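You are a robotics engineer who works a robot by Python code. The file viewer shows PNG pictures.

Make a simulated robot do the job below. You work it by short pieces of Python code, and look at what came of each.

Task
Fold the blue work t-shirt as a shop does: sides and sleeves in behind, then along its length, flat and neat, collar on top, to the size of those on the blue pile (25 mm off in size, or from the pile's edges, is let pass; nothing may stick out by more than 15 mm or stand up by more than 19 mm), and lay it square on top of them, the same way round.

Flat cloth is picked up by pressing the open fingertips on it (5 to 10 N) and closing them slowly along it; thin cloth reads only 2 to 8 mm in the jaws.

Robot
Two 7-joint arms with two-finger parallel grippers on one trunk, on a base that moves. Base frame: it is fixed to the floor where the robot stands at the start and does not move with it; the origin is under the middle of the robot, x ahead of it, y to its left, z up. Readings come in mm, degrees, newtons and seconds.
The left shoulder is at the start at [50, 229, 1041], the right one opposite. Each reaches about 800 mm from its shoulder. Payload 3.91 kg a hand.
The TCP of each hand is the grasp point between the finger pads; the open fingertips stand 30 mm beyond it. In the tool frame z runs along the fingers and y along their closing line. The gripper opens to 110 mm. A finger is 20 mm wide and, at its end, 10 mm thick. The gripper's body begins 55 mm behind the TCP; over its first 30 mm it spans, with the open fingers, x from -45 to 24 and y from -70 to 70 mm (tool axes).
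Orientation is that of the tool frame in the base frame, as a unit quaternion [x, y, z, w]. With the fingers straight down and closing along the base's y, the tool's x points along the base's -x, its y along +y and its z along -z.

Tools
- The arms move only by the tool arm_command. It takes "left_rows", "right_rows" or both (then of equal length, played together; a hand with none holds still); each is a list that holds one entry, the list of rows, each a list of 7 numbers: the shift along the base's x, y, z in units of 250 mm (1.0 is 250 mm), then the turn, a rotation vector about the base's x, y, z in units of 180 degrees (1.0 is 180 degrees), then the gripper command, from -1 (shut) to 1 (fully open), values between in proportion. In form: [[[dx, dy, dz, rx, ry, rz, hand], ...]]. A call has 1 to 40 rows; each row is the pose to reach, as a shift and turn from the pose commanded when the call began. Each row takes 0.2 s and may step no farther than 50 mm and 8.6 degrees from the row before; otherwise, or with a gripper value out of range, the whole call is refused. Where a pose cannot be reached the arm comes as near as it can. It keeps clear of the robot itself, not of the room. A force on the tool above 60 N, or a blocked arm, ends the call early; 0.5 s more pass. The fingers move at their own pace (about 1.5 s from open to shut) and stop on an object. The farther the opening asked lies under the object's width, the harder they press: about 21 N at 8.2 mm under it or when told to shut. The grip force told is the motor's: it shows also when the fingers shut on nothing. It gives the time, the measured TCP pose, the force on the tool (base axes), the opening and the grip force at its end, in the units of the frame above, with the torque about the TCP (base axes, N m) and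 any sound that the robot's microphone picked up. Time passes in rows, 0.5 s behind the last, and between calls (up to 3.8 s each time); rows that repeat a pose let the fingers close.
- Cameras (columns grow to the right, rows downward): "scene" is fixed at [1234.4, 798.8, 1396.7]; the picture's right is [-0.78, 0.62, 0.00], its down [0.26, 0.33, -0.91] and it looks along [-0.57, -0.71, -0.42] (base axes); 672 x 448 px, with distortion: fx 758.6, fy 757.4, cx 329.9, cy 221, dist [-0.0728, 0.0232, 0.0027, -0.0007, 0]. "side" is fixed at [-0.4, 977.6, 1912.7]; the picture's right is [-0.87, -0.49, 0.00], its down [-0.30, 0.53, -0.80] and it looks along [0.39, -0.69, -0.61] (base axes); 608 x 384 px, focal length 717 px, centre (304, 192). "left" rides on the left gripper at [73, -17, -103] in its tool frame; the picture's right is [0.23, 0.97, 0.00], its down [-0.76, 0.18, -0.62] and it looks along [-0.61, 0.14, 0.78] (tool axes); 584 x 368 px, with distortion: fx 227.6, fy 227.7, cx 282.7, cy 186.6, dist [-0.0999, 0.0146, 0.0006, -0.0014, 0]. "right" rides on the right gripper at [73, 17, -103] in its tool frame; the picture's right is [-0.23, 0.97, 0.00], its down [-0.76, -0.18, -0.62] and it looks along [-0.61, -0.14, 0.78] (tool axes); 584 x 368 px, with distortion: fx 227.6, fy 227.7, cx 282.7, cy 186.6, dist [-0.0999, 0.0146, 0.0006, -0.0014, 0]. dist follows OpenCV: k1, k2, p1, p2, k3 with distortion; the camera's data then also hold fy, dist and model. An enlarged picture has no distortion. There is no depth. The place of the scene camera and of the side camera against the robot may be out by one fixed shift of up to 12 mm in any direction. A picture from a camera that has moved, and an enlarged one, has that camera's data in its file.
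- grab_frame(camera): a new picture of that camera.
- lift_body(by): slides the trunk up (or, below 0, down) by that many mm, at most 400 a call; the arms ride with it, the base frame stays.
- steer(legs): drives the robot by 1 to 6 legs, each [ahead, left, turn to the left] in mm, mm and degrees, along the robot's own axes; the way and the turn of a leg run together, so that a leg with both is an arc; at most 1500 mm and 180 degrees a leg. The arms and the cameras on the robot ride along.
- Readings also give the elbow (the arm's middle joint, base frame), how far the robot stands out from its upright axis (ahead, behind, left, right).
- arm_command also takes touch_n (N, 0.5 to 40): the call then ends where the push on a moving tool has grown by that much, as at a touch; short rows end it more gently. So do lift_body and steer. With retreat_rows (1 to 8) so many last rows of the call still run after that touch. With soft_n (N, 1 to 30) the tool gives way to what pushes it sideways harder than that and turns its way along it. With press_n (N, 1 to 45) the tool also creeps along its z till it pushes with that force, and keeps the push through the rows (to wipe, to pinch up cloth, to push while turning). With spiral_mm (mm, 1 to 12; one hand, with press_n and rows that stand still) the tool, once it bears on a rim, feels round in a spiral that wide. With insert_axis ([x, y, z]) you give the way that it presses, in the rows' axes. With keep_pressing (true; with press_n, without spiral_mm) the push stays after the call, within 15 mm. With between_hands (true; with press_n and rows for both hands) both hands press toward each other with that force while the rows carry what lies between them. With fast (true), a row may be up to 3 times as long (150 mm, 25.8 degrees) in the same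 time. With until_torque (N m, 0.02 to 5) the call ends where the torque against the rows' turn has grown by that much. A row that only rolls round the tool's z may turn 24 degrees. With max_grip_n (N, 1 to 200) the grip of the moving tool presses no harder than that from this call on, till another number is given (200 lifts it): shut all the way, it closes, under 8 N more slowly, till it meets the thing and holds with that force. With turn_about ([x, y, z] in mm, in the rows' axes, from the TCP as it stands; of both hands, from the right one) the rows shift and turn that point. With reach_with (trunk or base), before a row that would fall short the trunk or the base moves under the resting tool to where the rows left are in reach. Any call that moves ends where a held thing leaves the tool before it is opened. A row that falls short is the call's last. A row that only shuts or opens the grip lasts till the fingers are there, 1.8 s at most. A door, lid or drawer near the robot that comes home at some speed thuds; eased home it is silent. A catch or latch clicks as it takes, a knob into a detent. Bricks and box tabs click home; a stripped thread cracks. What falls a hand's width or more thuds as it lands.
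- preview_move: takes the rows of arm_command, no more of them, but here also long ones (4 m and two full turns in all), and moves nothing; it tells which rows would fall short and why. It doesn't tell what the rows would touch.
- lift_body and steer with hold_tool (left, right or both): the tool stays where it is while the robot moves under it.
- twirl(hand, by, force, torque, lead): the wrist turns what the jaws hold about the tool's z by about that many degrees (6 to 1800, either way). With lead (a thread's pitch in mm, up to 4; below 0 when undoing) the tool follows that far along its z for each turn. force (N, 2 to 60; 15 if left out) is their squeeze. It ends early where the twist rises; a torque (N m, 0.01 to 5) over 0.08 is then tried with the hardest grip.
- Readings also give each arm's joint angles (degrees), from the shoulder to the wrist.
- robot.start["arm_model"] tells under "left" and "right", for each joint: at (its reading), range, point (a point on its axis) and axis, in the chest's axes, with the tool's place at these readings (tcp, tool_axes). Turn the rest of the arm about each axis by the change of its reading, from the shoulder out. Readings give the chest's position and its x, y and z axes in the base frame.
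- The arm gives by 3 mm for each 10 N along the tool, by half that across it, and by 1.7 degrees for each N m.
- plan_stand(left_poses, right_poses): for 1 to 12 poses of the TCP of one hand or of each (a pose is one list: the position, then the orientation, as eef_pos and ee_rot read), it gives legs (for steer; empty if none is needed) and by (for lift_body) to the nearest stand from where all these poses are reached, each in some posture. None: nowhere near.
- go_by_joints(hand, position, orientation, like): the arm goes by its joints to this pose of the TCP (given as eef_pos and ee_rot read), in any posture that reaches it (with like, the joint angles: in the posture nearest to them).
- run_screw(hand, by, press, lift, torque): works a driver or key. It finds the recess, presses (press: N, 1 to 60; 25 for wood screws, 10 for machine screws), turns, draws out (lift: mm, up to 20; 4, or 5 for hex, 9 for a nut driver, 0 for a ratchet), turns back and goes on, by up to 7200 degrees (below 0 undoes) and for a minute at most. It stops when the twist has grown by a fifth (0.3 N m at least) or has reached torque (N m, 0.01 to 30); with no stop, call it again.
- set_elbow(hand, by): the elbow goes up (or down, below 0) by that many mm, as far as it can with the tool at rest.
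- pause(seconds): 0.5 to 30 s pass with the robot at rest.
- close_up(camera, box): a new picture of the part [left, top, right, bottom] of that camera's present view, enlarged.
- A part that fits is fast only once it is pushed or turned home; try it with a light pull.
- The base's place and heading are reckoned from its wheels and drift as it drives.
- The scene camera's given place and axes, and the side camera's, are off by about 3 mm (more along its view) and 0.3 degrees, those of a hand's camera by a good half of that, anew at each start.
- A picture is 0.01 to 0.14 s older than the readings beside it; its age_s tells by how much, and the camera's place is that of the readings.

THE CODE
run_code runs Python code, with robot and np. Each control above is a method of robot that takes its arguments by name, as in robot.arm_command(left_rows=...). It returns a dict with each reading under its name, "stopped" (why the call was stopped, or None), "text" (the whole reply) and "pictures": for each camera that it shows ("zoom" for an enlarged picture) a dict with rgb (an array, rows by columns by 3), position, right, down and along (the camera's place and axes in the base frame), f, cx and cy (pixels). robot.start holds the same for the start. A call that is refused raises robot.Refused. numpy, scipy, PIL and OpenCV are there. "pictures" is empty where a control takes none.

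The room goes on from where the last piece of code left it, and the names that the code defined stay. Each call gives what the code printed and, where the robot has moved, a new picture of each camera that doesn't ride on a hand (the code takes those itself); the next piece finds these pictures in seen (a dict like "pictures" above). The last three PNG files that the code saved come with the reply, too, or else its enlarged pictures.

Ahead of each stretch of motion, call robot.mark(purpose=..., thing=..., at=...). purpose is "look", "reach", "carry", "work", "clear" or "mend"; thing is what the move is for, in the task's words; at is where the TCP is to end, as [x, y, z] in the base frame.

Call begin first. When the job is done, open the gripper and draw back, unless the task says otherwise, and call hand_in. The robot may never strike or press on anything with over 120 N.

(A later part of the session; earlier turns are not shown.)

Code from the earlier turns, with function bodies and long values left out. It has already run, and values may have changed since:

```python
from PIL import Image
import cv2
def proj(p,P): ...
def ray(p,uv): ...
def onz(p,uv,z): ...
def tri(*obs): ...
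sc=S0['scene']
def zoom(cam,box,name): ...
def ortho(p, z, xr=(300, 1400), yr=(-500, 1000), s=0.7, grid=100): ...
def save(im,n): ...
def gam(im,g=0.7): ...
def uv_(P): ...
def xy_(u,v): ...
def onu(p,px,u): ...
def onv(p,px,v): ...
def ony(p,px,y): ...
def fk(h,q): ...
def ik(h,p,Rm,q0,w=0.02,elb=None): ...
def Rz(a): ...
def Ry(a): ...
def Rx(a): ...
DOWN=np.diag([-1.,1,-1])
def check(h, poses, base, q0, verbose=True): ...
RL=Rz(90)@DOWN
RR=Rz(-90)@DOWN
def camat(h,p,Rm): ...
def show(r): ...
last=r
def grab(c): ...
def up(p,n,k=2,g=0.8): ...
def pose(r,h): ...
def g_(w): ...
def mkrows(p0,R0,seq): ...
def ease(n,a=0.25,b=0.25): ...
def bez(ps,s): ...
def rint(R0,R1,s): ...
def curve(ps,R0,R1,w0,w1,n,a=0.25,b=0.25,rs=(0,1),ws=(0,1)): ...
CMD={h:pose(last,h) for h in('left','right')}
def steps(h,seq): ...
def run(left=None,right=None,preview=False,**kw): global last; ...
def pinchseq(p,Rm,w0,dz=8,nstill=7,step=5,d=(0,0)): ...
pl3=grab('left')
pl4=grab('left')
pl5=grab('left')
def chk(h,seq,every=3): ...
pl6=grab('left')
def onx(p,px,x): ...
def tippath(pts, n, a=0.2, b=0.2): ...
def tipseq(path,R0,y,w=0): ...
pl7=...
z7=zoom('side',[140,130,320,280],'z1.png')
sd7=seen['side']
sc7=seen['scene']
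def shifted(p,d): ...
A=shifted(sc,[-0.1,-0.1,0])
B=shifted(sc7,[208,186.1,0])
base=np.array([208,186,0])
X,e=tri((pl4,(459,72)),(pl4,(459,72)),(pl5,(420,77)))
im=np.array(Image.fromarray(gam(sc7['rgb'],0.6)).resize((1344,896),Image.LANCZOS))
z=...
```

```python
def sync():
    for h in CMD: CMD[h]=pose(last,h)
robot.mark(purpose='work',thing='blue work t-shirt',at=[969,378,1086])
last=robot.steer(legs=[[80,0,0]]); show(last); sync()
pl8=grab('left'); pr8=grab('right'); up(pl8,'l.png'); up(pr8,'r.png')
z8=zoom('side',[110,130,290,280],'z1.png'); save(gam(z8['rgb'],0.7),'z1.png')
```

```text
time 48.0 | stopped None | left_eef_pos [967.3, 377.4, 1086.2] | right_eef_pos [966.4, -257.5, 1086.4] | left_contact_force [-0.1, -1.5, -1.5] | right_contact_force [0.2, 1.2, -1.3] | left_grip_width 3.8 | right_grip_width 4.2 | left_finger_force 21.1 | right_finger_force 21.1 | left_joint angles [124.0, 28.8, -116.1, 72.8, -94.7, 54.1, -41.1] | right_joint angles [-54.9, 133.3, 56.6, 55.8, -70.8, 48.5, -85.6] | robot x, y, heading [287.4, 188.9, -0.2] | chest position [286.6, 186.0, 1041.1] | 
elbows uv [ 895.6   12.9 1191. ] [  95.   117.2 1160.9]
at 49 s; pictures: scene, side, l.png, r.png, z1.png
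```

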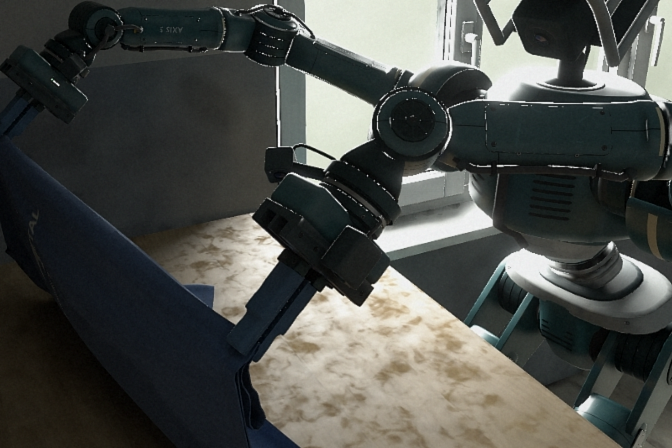

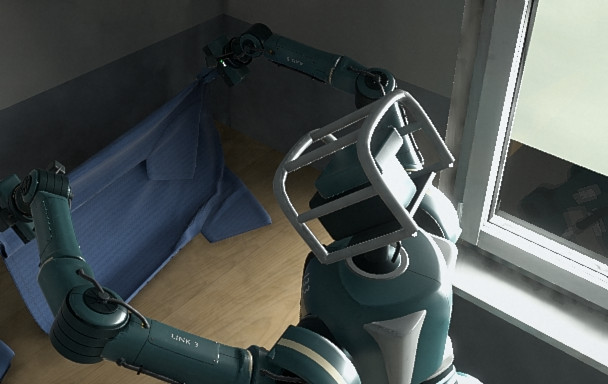

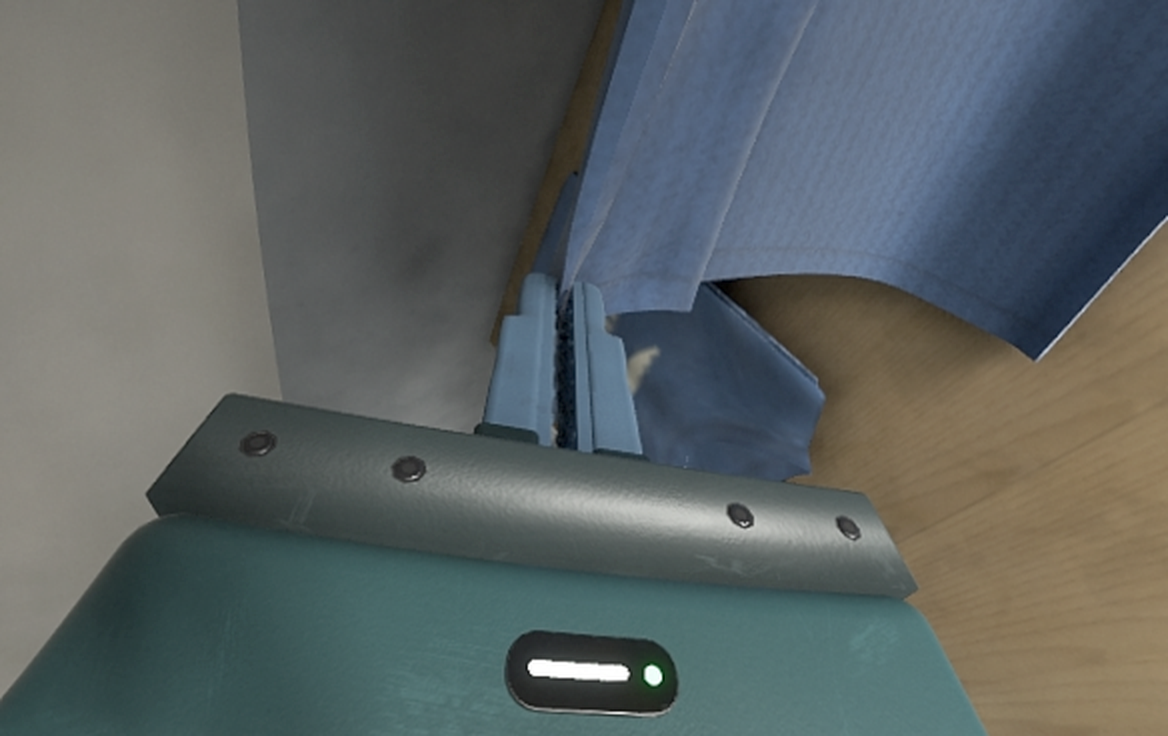

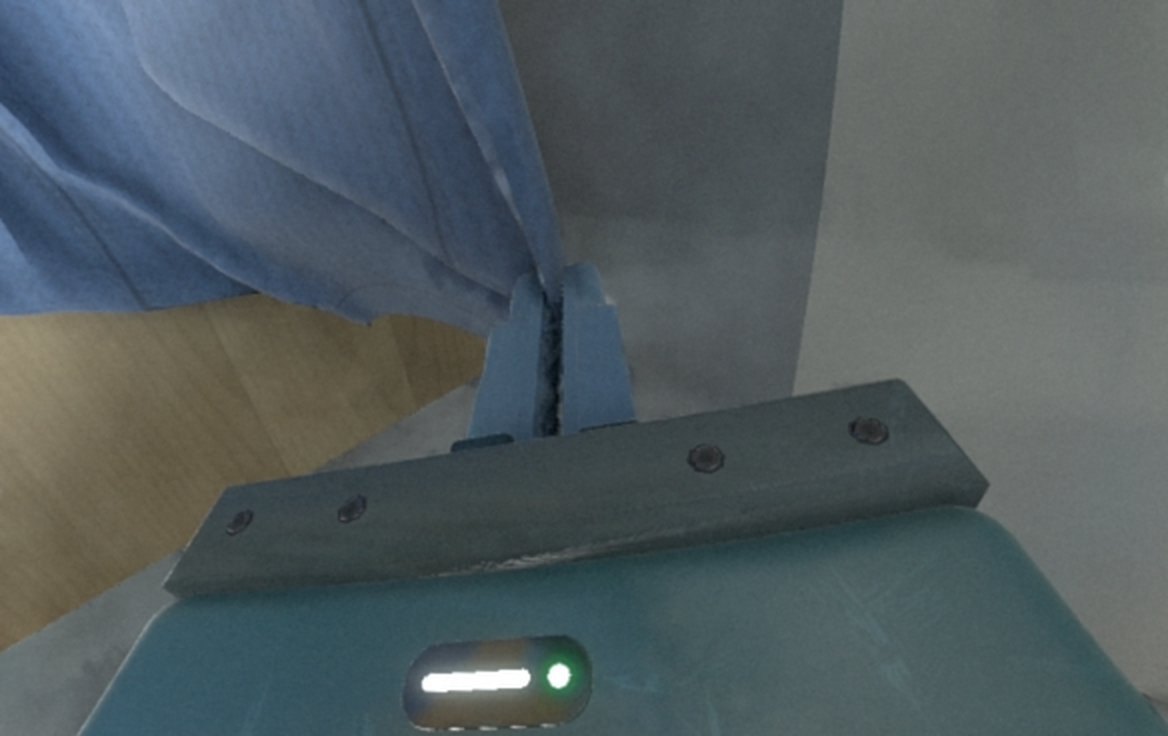

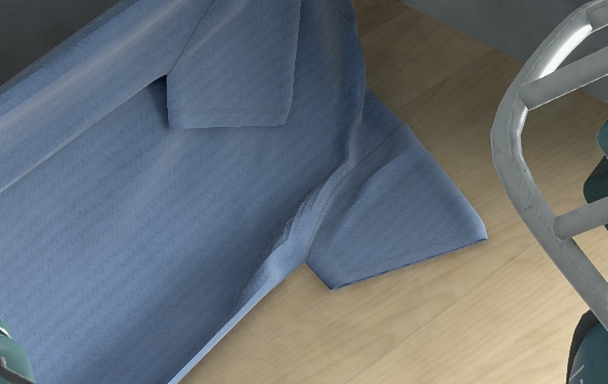

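```python
save(gam(ortho(z8,799,xr=(650,1100),yr=(-400,200),s=1.6,grid=50)),'o1.png')
z8b=zoom('side',[160,180,260,270],'z2.png'); save(gam(z8b['rgb'],0.7),'z2.png')
z=zoom('scene',[0,200,340,448],'z3.png'); save(gam(z['rgb'],0.45),'z3.png')
print('hem corner',onz(pl8,(518,180),799),'edge',onz(pl8,(583,108),799))
sd8=seen['side']
X,e=tri((sd8,(271,222.5)),(seen['scene'],(213,286))); print(X,e)
```

```text
hem corner [846.7 382.5 799. ] edge [850.1 290.7 799. ]
[ 726.1 -140.6  803.9] [array([-0.1,  1.2]), array([-1. , -1.5])]
at 49 s; pictures: o1.png, z2.png, z3.png
```

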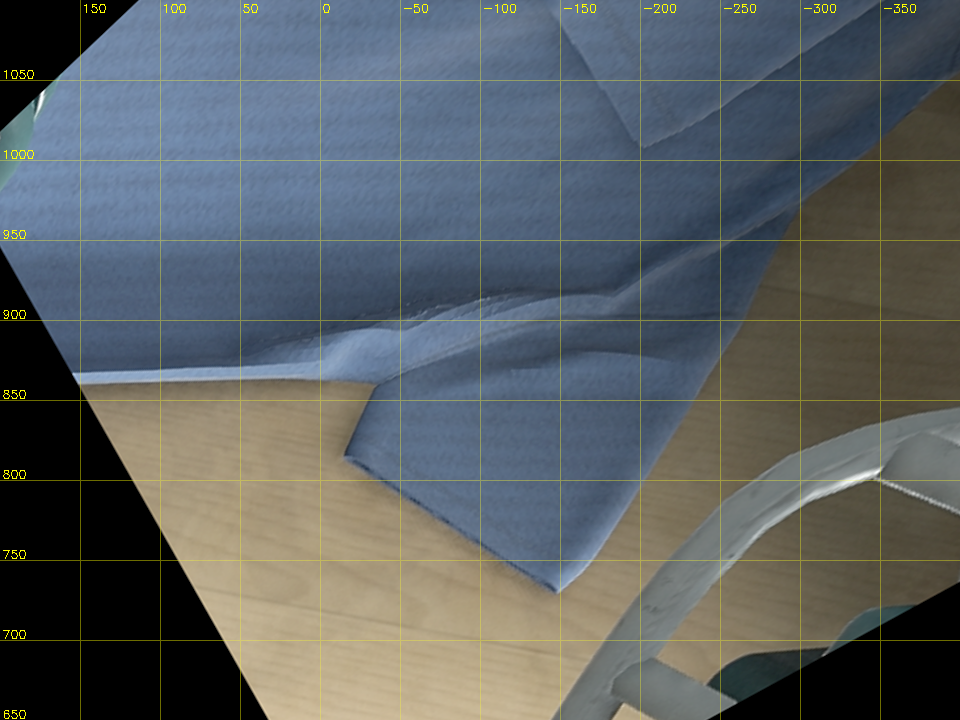

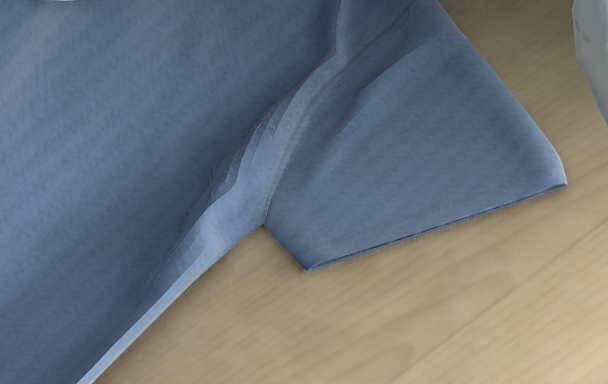

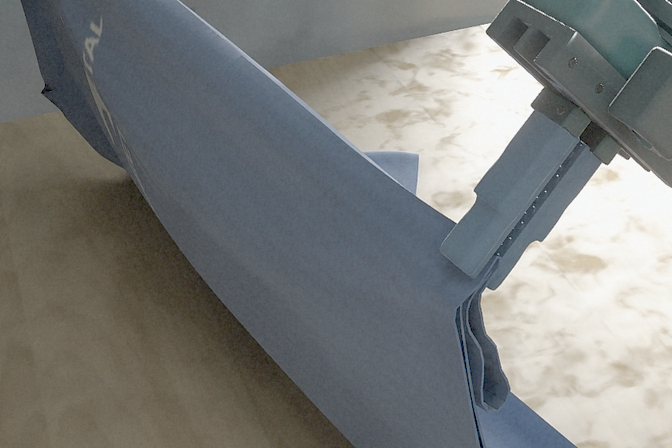

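```python
RL1=Rz(-0.1)@RL
t0=CMD['left'][0]+30*CMD['left'][1][:,2]; print(t0)
path=tippath([(t0[0],0,t0[2],50),(950,0,1050,49),(900,0,1005,47),(740,0,850,41),(706,0,822,39)],30)
sl=tipseq(path,RL,377.5); sr=tipseq(path,RR,-257.5)
o=chk('right',sr,5); chk('left',sl,15)
ok=min(uv_(q[3])[0] for q in o)
print('min elbow u',ok)
run(sl,sr,preview=True)
```

```text
[ 990.2  377.3 1066.8]
right [ 936.5 -257.5 1074.5] err 0.0 0.0 q [-50. 127.  53.  68. -76.  47. -79.] elbow uv [  66.   93. 1160.] d 529
right [ 878.6 -257.5 1025.9] err 0.0 0.0 q [-45. 115.  49.  87. -88.  48. -69.] elbow uv [  21.   51. 1135.] d 471
right [ 822.9 -257.5  971.8] err 0.0 0.0 q [-42. 103.  47. 101. -99.  50. -63.] elbow uv [ -12.   11. 1093.] d 418
right [ 767.8 -257.5  916.9] err 0.0 0.0 q [ -43.   90.   46.  113. -108.   54.  -62.] elbow uv [ -31.  -33. 1041.] d 371
right [ 712.  -257.5  865.5] err 0.0 0.0 q [ -47.   77.   47.  122. -115.   56.  -64.] elbow uv [-36. -84. 992.] d 333
right [ 687.1 -257.5  845.3] err 0.0 0.0 q [ -49.   71.   48.  125. -116.   58.  -66.] elbow uv [ -34. -108.  976.] d 319
left [822.9 377.5 971.8] err 0.0 0.0 q [ 125.   46. -120.  116. -115.   61.  -12.] elbow uv [ 963.  -46. 1164.] d 359
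left [687.1 377.5 845.3] err 0.0 0.0 q [ 113.   53. -127.  142. -138.   70.   11.] elbow uv [ 989.  -54. 1107.] d 238
min elbow u -35.76634254686862
left max step (np.float64(15.8), np.float64(0.6)); right max step (np.float64(15.8), np.float64(0.6)); every row is in reach
at 49 s; pictures: scene, side
```

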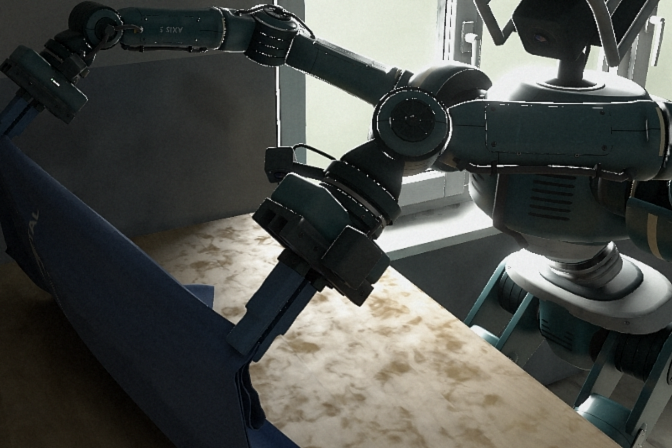

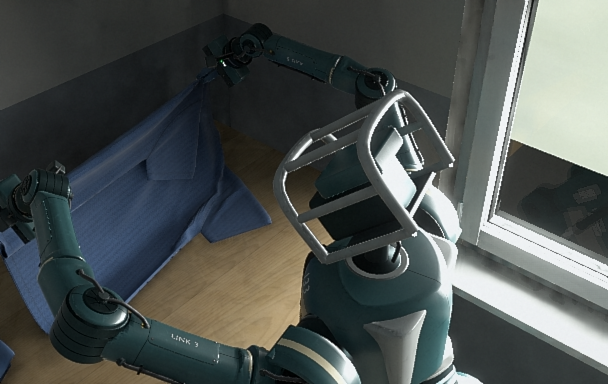

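```python
path=tippath([(t0[0],0,t0[2],50),(950,0,1050,48),(900,0,1005,45),(740,0,850,32),(706,0,822,29)],30)
sl=tipseq(path,RL,377.5); sr=tipseq(path,RR,-257.5)
robot.mark(purpose='work',thing='blue work t-shirt',at=sl[-1][0].tolist())
run(sl,sr)
pl9=grab('left'); pr9=grab('right'); up(pl9,'l.png'); up(pr9,'r.png')
```

```text
left max step (np.float64(15.7), np.float64(1.0)); right max step (np.float64(15.7), np.float64(1.0)); 
time 55.4 | stopped None | left_eef_pos [692.1, 377.2, 849.1] | right_eef_pos [691.3, -257.3, 848.8] | left_contact_force [0.2, -1.6, -0.6] | right_contact_force [0.7, 0.8, -0.2] | left_grip_width 3.8 | right_grip_width 4.2 | left_finger_force 20.8 | right_finger_force 20.8 | left_joint angles [115.4, 52.7, -123.8, 136.0, -119.8, 67.2, 0.2] | right_joint angles [-39.5, 78.1, 40.7, 119.8, -108.7, 68.1, -66.9] | robot x, y, heading [287.9, 188.9, -0.2] | chest position [286.5, 185.9, 1040.0] | 
elbows uv [ 987.4  -54.7 1115.9] [-34.5 -72.8 991. ]
  + left joints allow a turn about the tool's z of [180.0, -180.0]
  + right joints allow a turn about the tool's z of [270.0, -100.0]
at 55 s; pictures: scene, side, l.png, r.png
```

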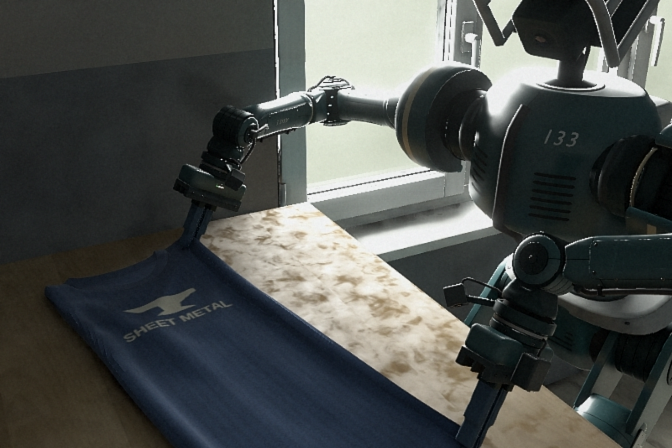

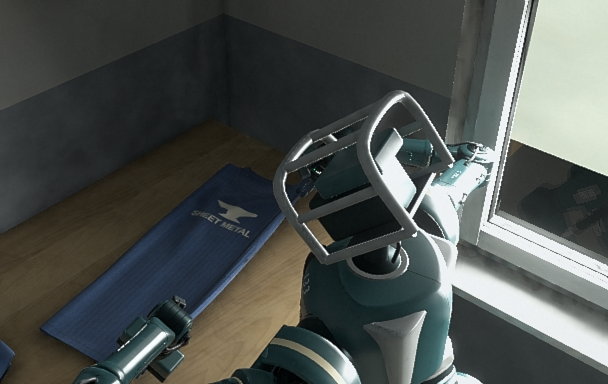

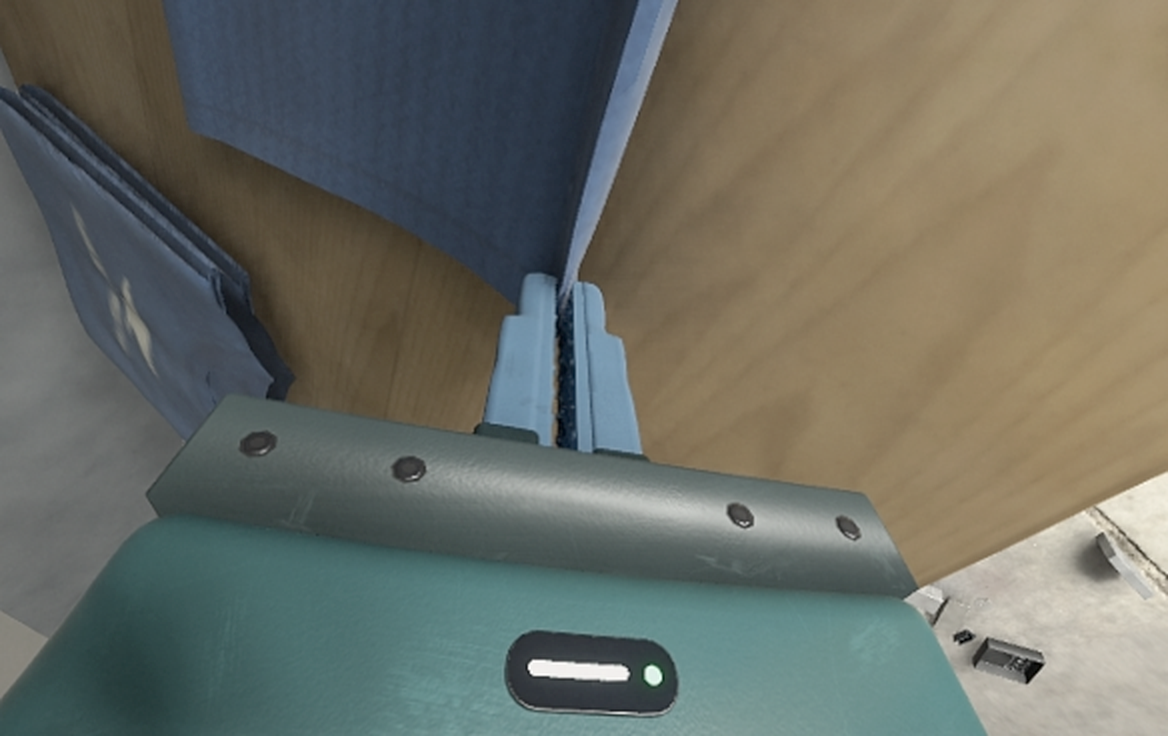

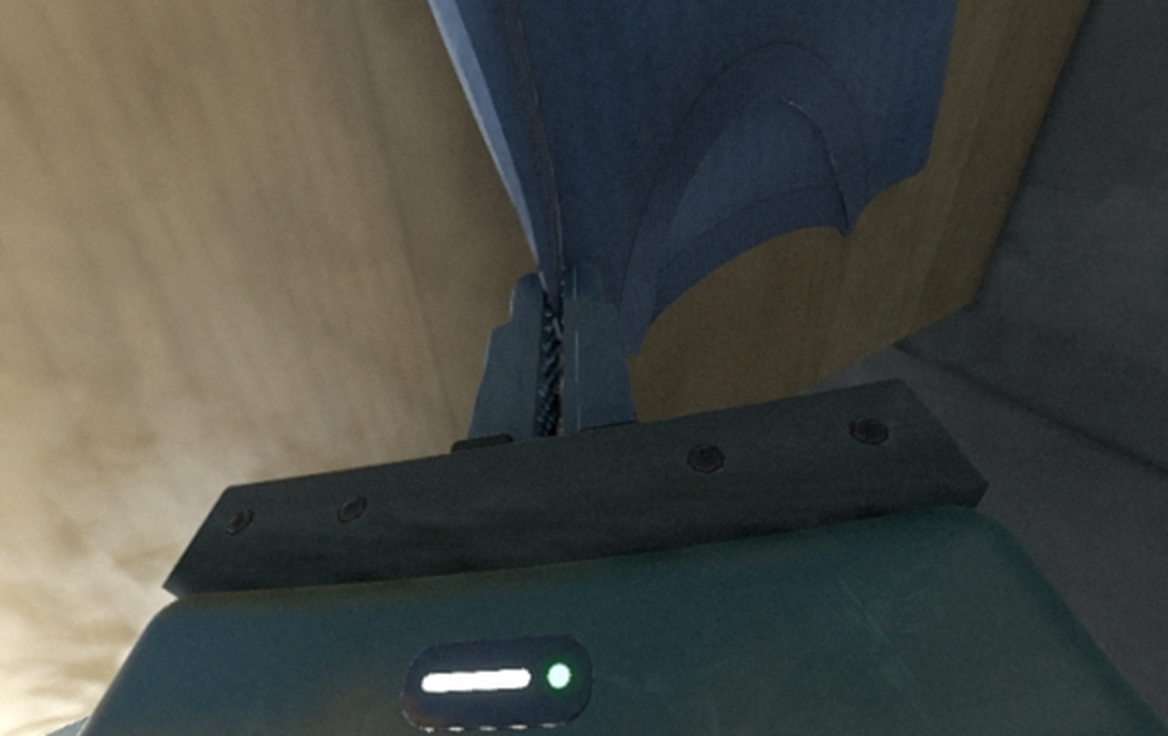

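```python
z9=zoom('side',[20,140,330,384],'z1.png')
save(gam(ortho(z9,806,xr=(600,1050),yr=(-380,480),s=1.3,grid=50)),'o1.png')
save(gam(ortho(seen['scene'],806,xr=(600,1050),yr=(-380,480),s=1.3,grid=50),0.5),'o2.png')
z=zoom('scene',[20,230,260,448],'z3.png'); save(gam(z['rgb'],0.5),'z3.png')
print('far hem',onz(pl9,(95,65),806),onz(pl9,(83,0),806),'far shoulder',onz(pr9,(462,85),806),onz(pr9,(479,0),806),'neck far',onz(pr9,(424,117),803))
```

```text
far hem [966.3 390.9 806. ] [965.8 326.9 806. ] far shoulder [ 956.2 -288.9  806. ] [ 960.6 -203.7  806. ] neck far [ 889.5 -306.7  803. ]
at 55 s; pictures: o1.png, o2.png, z3.png
```

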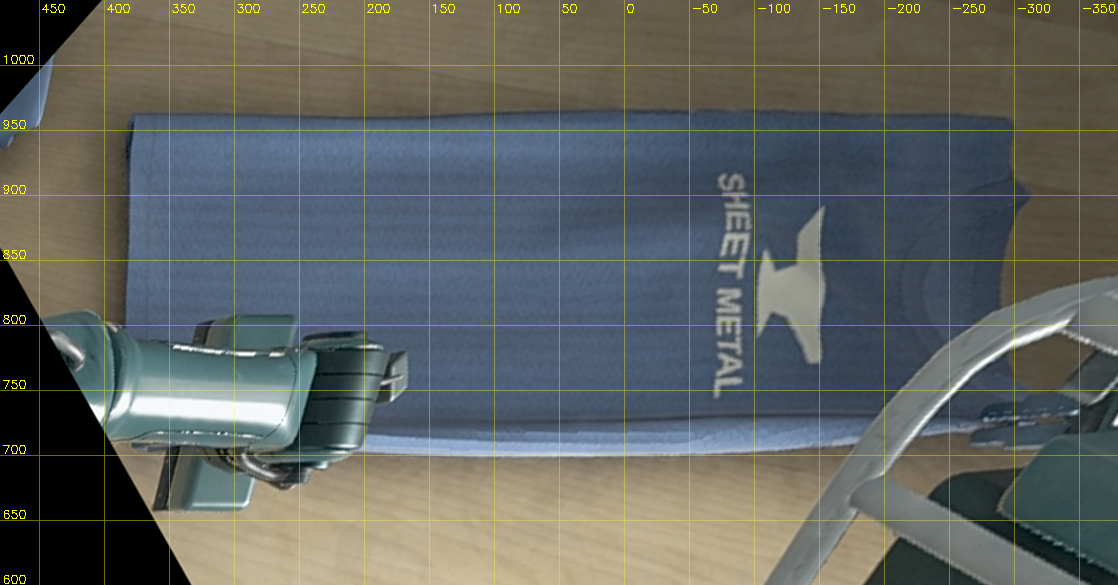

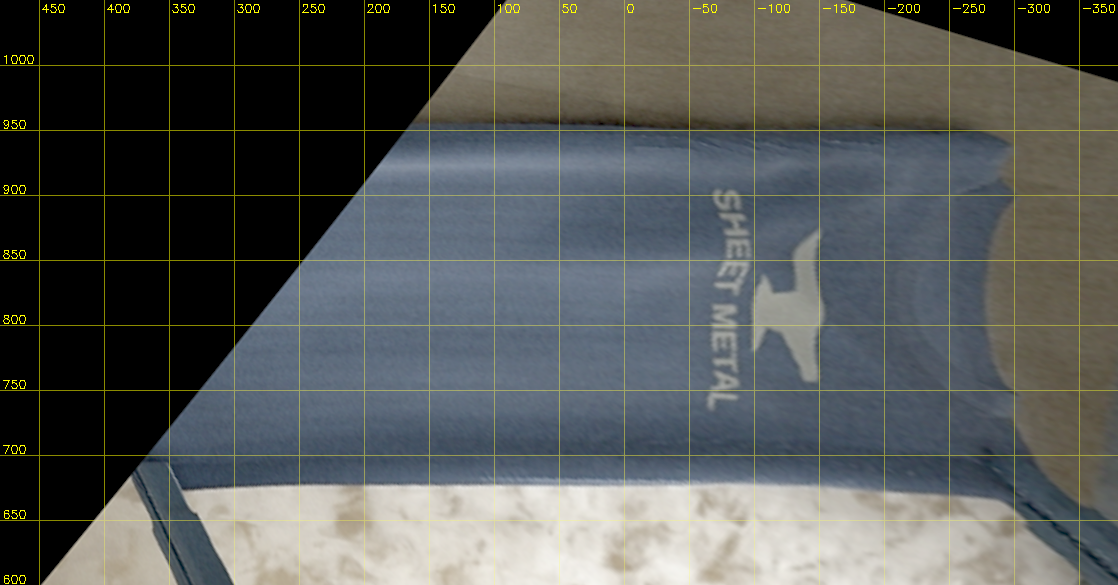

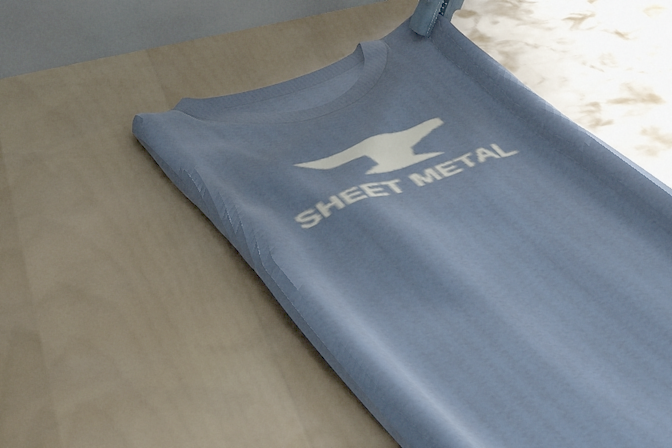

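```python
def tp(x,y,z,t,R0,w): 
    Rm=Ry(-t)@R0; return (np.array([x,y,z])-30*Rm[:,2],Rm,w)
def rel(y,dy,R0):
    return [tp(702,y,819,29,R0,0),tp(697,y+dy*.5,817,29,R0,0),tp(694,y+dy,816,29,R0,0),tp(694,y+dy,816,29,R0,24),
            tp(691,y+dy,820,27,R0,32),tp(685,y+dy,829,23,R0,40),tp(679,y+dy,843,18,R0,48),tp(676,y+dy,862,13,R0,56),tp(676,y+dy,880,9,R0,64),tp(676,y+dy,890,7,R0,70)]
sl=rel(377.5,-3,RL); sr=rel(-257.5,3,RR)
if 'every row' in run(sl,sr,preview=True):
    robot.mark(purpose='clear',thing='blue work t-shirt',at=sl[-1][0].tolist())
    run(sl,sr)
    pl10=grab('left'); pr10=grab('right'); up(pl10,'l.png'); up(pr10,'r.png')
    z=zoom('scene',[20,200,520,448],'z3.png'); save(gam(z['rgb'],0.5),'z3.png')
```

```text
left max step (np.float64(19.7), np.float64(5.0)); right max step (np.float64(19.7), np.float64(5.0)); every row is in reach
left max step (np.float64(19.7), np.float64(5.0)); right max step (np.float64(19.7), np.float64(5.0)); 
time 58.4 | stopped None | left_eef_pos [672.3, 374.5, 919.7] | right_eef_pos [672.4, -254.7, 919.8] | left_contact_force [-0.2, -0.3, -0.5] | right_contact_force [0.1, -0.4, -0.1] | left_grip_width 69.9 | right_grip_width 70.1 | left_finger_force 0.0 | right_finger_force 0.0 | left_joint angles [124.3, 50.4, -115.3, 124.0, -77.6, 77.7, -21.4] | right_joint angles [-35.3, 94.2, 45.5, 109.6, -85.7, 91.6, -67.5] | robot x, y, heading [287.9, 188.9, -0.2] | chest position [286.5, 185.8, 1040.1] | 
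elbows uv [ 976.3  -59.6 1151.9] [ -26.   -19.4 1061.9]
  + left joints allow a turn about the tool's z of [150.0, -200.0]
  + right joints allow a turn about the tool's z of [240.0, -100.0]
at 58 s; pictures: scene, side, l.png, r.png, z3.png
```

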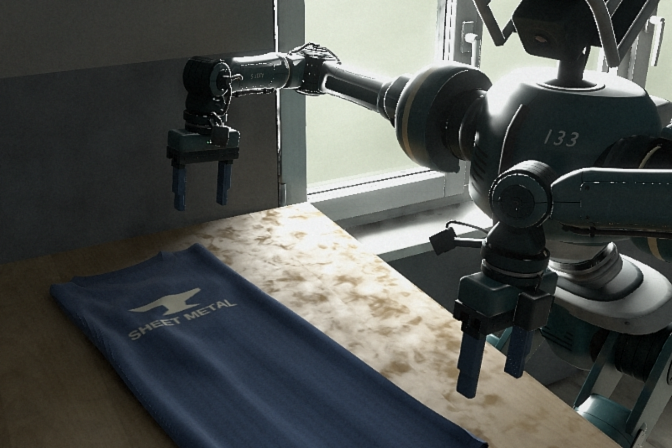

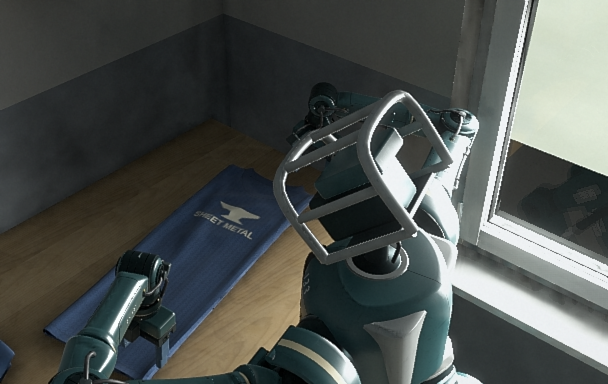

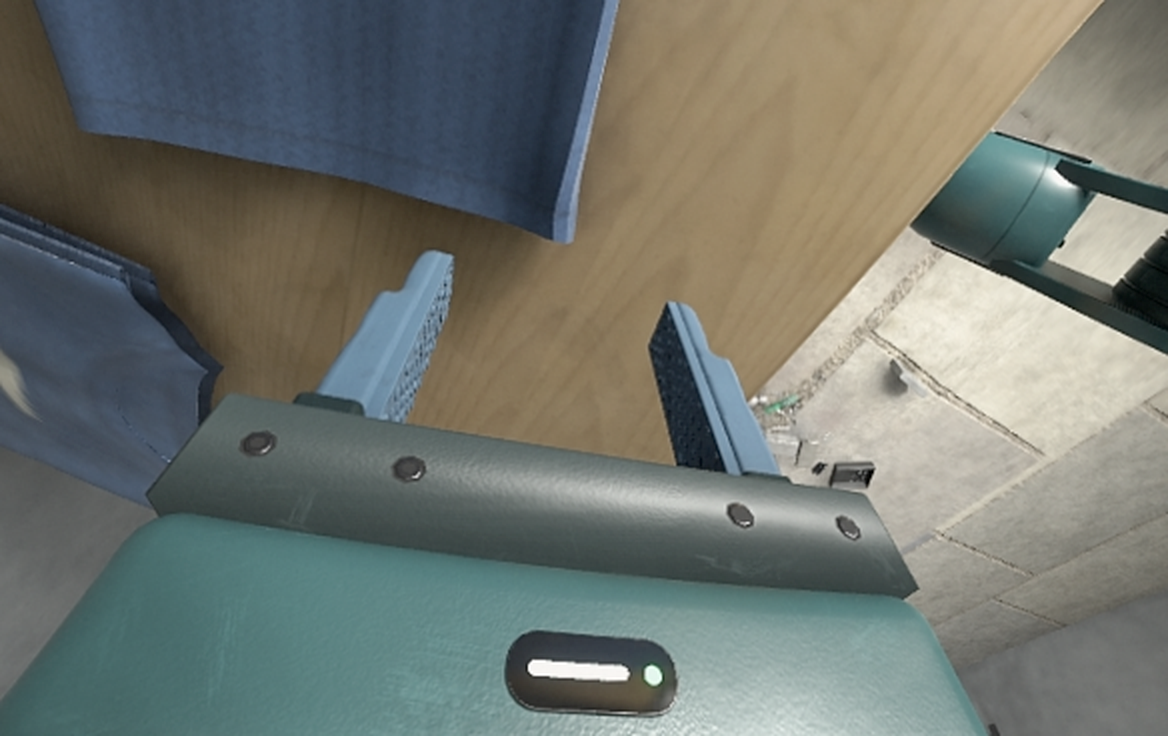

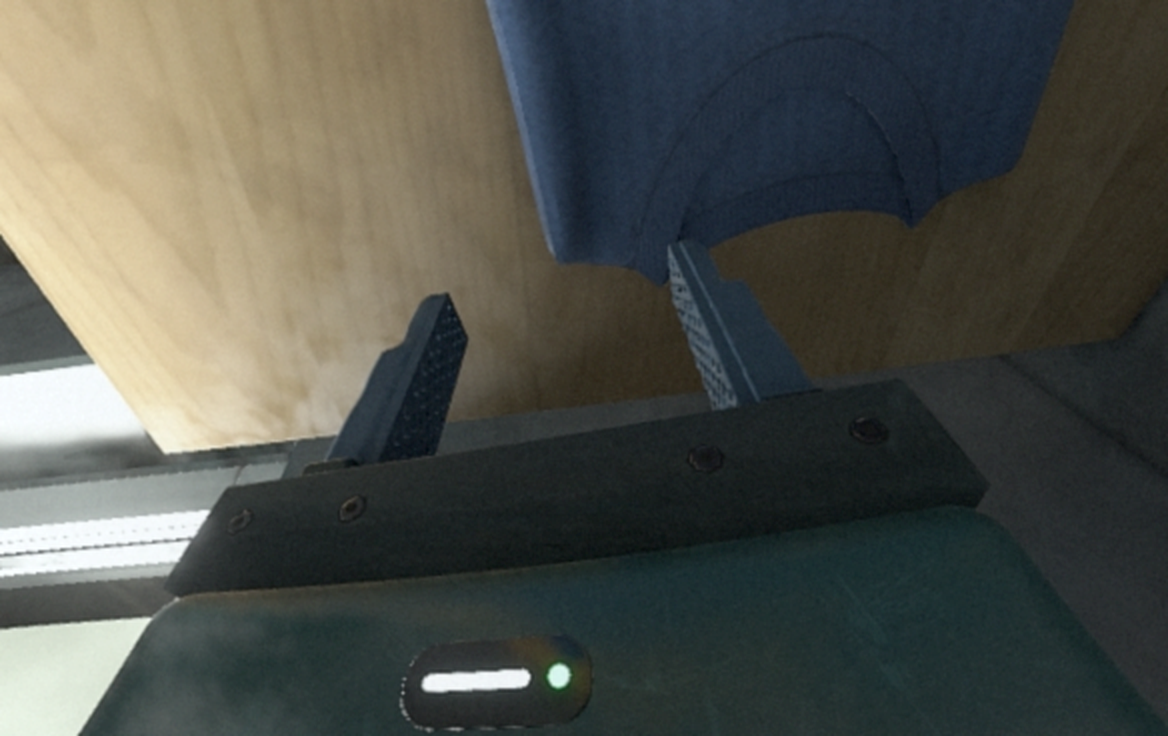

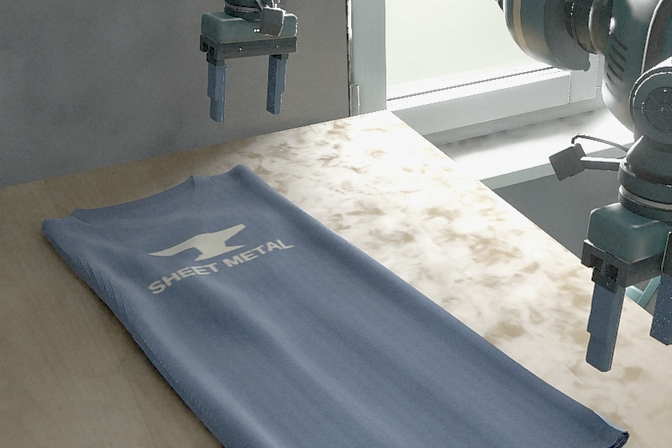

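```python
sc10=seen['scene']; sd10=seen['side']
za=zoom('scene',[420,392,504,448],'z1.png'); save(gam(za['rgb'],0.5),'z1.png')
zb=zoom('side',[20,150,320,384],'z2.png')
save(gam(ortho(zb,808,xr=(600,1050),yr=(-380,480),s=1.3,grid=50)),'o1.png')
zc=zoom('side',[30,300,150,384],'z3.png'); save(gam(zc['rgb'],0.6),'z3.png')
for n,obs in dict(nearhem=[(pl10,(283,121)),(sc10,(487,443))],nearsh=[(pr10,(277,128)),(sc10,(198,243))],farsh=[(pr10,(508,84)),(sc10,(53,285)),(sd10,(232,165))],neckn=[(pr10,(330,142)),(sc10,(163,251))],neckf=[(pr10,(456,113)),(sc10,(75,277))],farhem=[(pl10,(42,65)),(sd10,(44,331))]).items():
    X,e=tri(*obs); print(n,X,e)
```

```text
nearhem [680.9 386.3 815.3] [array([0.6, 0.9]), array([-0.9,  0.2])]
nearsh [ 676.5 -270.7  811.9] [array([0.6, 0.2]), array([0.3, 0.1])]
farsh [ 932.9 -281.9  815.2] [array([ 1. , -0.5]), array([-1.2, -1.3]), array([0.4, 1.2])]
neckn [ 728.6 -307.   799. ] [array([-0.9, -0.6]), array([-0.6, -0.3])]
neckf [ 885.8 -311.5  798.5] [array([-0.1, -0.1]), array([-0.1, -0. ])]
farhem [936.3 385.7 818. ] [array([-0.3, -0.1]), array([0.1, 0.1])]
at 58 s; pictures: z2.png, o1.png, z3.png
```

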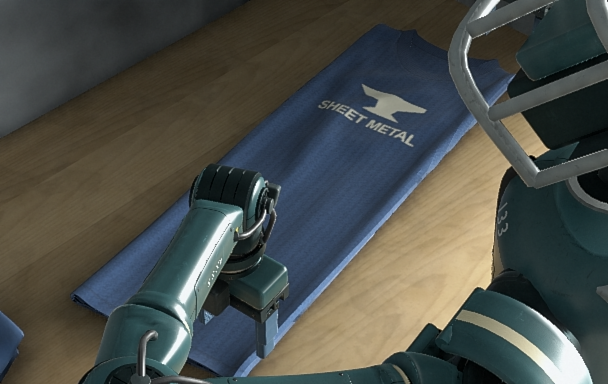

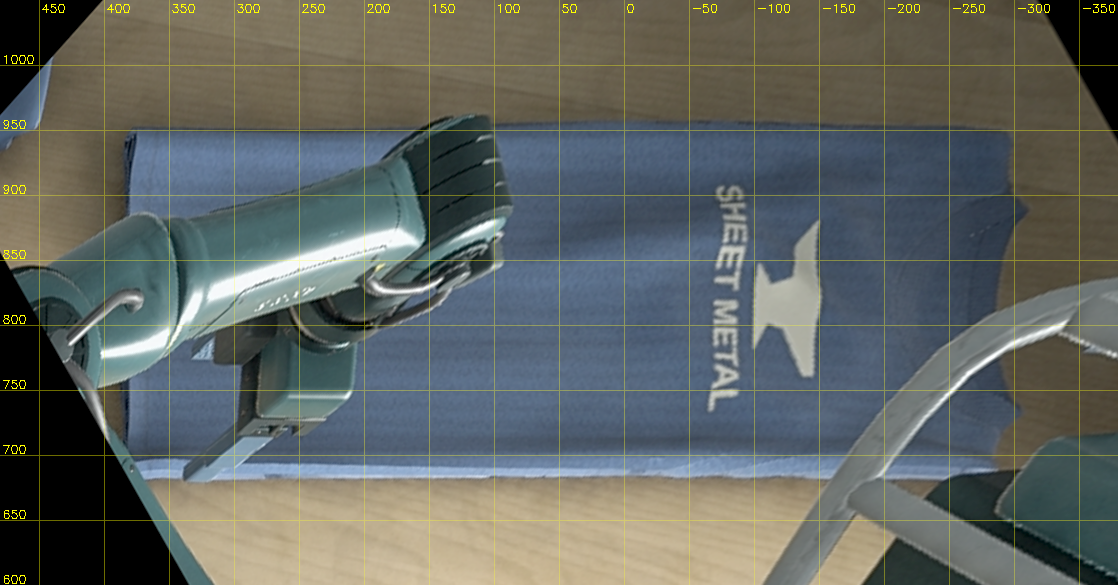

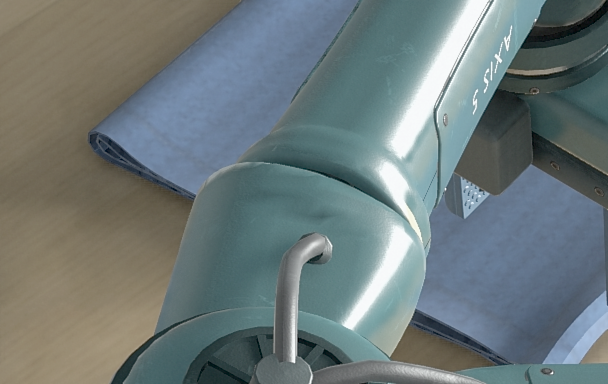

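```python
FAR=Rz(180)@DOWN
def segdist(a,b,c,d):
    s=np.linspace(0,1,25)[:,None]; A=a+(b-a)*s; B=c+(d-c)*s
    return np.min(np.linalg.norm(A[:,None]-B[None],axis=2))
def chk2(sl,sr,base,ql,qr,every=3):
    Rb=Rz(base[2]); c=np.array([base[0],base[1],base[3]])
    for i,((p,Rm,_),(p2,Rm2,_)) in enumerate(zip(sl,sr)):
        ql,e1,r1,a=ik('left',Rb.T@(p-c),Rb.T@Rm,ql); qr,e2,r2,b=ik('right',Rb.T@(p2-c),Rb.T@Rm2,qr)
        if i%every==every-1 or i==len(sl)-1:
            a=[Rb@x+c for x in a]; b=[Rb@x+c for x in b]
            dm=min(segdist(*s,*t) for s in[(a[3],a[5]),(a[5],p)] for t in[(b[1],b[3]),(b[3],b[5]),(b[5],p2)])
            print(i,'L',p.round(),ql.round(),'e%.0f'%(e1+r1),'R',p2.round(),qr.round(),'e%.0f'%(e2+r2),'elbR',uv_(b[3]).round(),'gap %.0f'%dm)
    return ql,qr
D=np.array([80,0,0.])
hl=np.array([700,58,862.]); hr=np.array([920,58,862.])
sl=curve([CMD['left'][0]+D,hl+[0,40,100],hl],CMD['left'][1],FAR,70,70,16,rs=(0,.92))
sr=curve([CMD['right'][0]+D,hr+[0,-60,100],hr],CMD['right'][1],FAR,70,70,16,rs=(0,.92))
ql,qr=chk2(sl,sr,(367,186,0,1041),last['left_joint angles'],last['right_joint angles'],4)
print('lift')
sl=curve([hl+[0,0,70],hl+[0,0,250],hl+[-35,0,350]],FAR,FAR,0,0,8); sr=curve([hr+[0,0,70],hr+[0,0,250],hr+[-35,0,350]],FAR,FAR,0,0,8)
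ql,qr=chk2(sl,sr,(367,186,0,1141),ql,qr,4)
def pair(c,yaw,tilt,half=110,w=0):
    # c: midpoint of fingertips; yaw 0 = hands side by side facing +x
    Rm=Rz(yaw)@Ry(-tilt)@RL; d=Rz(yaw)@np.array([0,half,0.]); c=np.array(c,float)
    return (c+d-30*Rm[:,2],Rm,w),(c-d-30*Rm[:,2],Rm,w)
print('turn')
seq=[pair(np.array([775,58,1182])*(1-s)+np.array([740,170,1215])*s,90*(1-s),20*s) for s in ease(14)]
ql,qr=chk2([a for a,b in seq],[b for a,b in seq],(367,186,0,1141),ql,qr,3)
print('lay')
bx=xy_(1022,-95)
seq=[pair(list(xy_(1022,280+385*s))+[1210-350*s],-10.9,20+16*s) for s in ease(12)]
ql,qr=chk2([a for a,b in seq],[b for a,b in seq],(bx[0],bx[1],-10.9,1141),ql,qr,3)
```

```text
3 L [742. 318. 927.] [ 125.   39. -113.  122.  -73.   76.    3.] e0 R [ 787. -202.  927.] [-41. 108.  46. 108. -80.  85. -43.] e0 elbR [  16.  105. 1115.] gap 475
7 L [721. 205. 932.] [ 126.   16. -110.  112.  -64.   72.   45.] e0 R [853. -95. 932.] [-51. 133.  50.  97. -68.  77.  -2.] e0 elbR [ 109.  189. 1173.] gap 319
11 L [704.  95. 905.] [ 125.   -5. -112.   97.  -56.   66.   79.] e0 R [909.  14. 904.] [-65. 146.  63.  86. -69.  76.  37.] e18 elbR [ 179.  243. 1144.] gap 195
15 L [700.  58. 862.] [ 121.  -13. -115.   91.  -56.   61.   89.] e0 R [920.  58. 862.] [-65. 146.  58.  91. -70.  63.  49.] e52 elbR [ 178.  244. 1143.] gap 160
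lift
3 L [ 693.   58. 1073.] [ 130.   -9. -105.   88.  -48.   74.   85.] e0 R [ 913.   58. 1073.] [-65. 146.  75.  85. -70.  83.  49.] e38 elbR [ 180.  242. 1248.] gap 158
7 L [ 665.   58. 1212.] [140.  -8. -94.  75. -39.  92.  82.] e0 R [ 885.   58. 1212.] [-60. 146.  90.  81. -68. 100.  51.] e47 elbR [ 178.  229. 1276.] gap 162
turn
2 L [ 663.   91. 1216.] [140.  -3. -93.  81. -41.  95.  73.] e0 R [ 879.   49. 1216.] [-59. 146.  90.  79. -66. 101.  61.] e37 elbR [ 178.  227. 1278.] gap 186
5 L [ 670.  165. 1225.] [138.   8. -88.  92. -48. 102.  50.] e0 R [ 847.   35. 1225.] [-57. 146.  90.  80. -64. 103.  88.] e5 elbR [ 176.  221. 1290.] gap 219
8 L [ 693.  229. 1234.] [135.  20. -84. 101. -57. 106.  23.] e0 R [ 796.   35. 1234.] [-50. 141.  89.  95. -63.  99. 122.] e0 elbR [ 145.  194. 1304.] gap 220
11 L [ 723.  273. 1242.] [131.  30. -80. 106. -66. 105.  -5.] e0 R [ 742.   54. 1242.] [-41. 141.  87. 107. -62.  97. 155.] e0 elbR [ 141.  168. 1332.] gap 220
13 L [ 730.  280. 1243.] [130.  31. -79. 106. -67. 105. -11.] e0 R [ 730.   60. 1243.] [-39. 142.  87. 109. -62.  97. 162.] e0 elbR [ 146.  163. 1341.] gap 220
lay
2 L [ 933.  720. 1179.] [121.  35. -85. 108. -80.  97. -16.] e0 R [ 891.  504. 1179.] [-47. 145.  81. 108. -74.  87. 162.] e0 elbR [ 633.  153. 1319.] gap 220
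5 L [1056.  696. 1061.] [ 107.   31.  -96.   95. -101.   79.  -24.] e0 R [1015.  480. 1061.] [-65. 146.  74.  99. -96.  70. 157.] e14 elbR [ 638.  202. 1248.] gap 220
8 L [1180.  672.  943.] [  92.   18. -101.   64. -110.   59.  -36.] e0 R [1138.  456.  943.] [ -65.  146.   50.   92. -104.   33.  158.] e99 elbR [ 635.  203. 1240.] gap 220
11 L [1242.  660.  884.] [  82.    2.  -99.   28. -106.   47.  -54.] e0 R [1200.  444.  884.] [ -65.  146.   43.   89. -109.   22.  161.] e166 elbR [ 633.  203. 1238.] gap 220
at 58 s; pictures: none, as the robot has not moved
```

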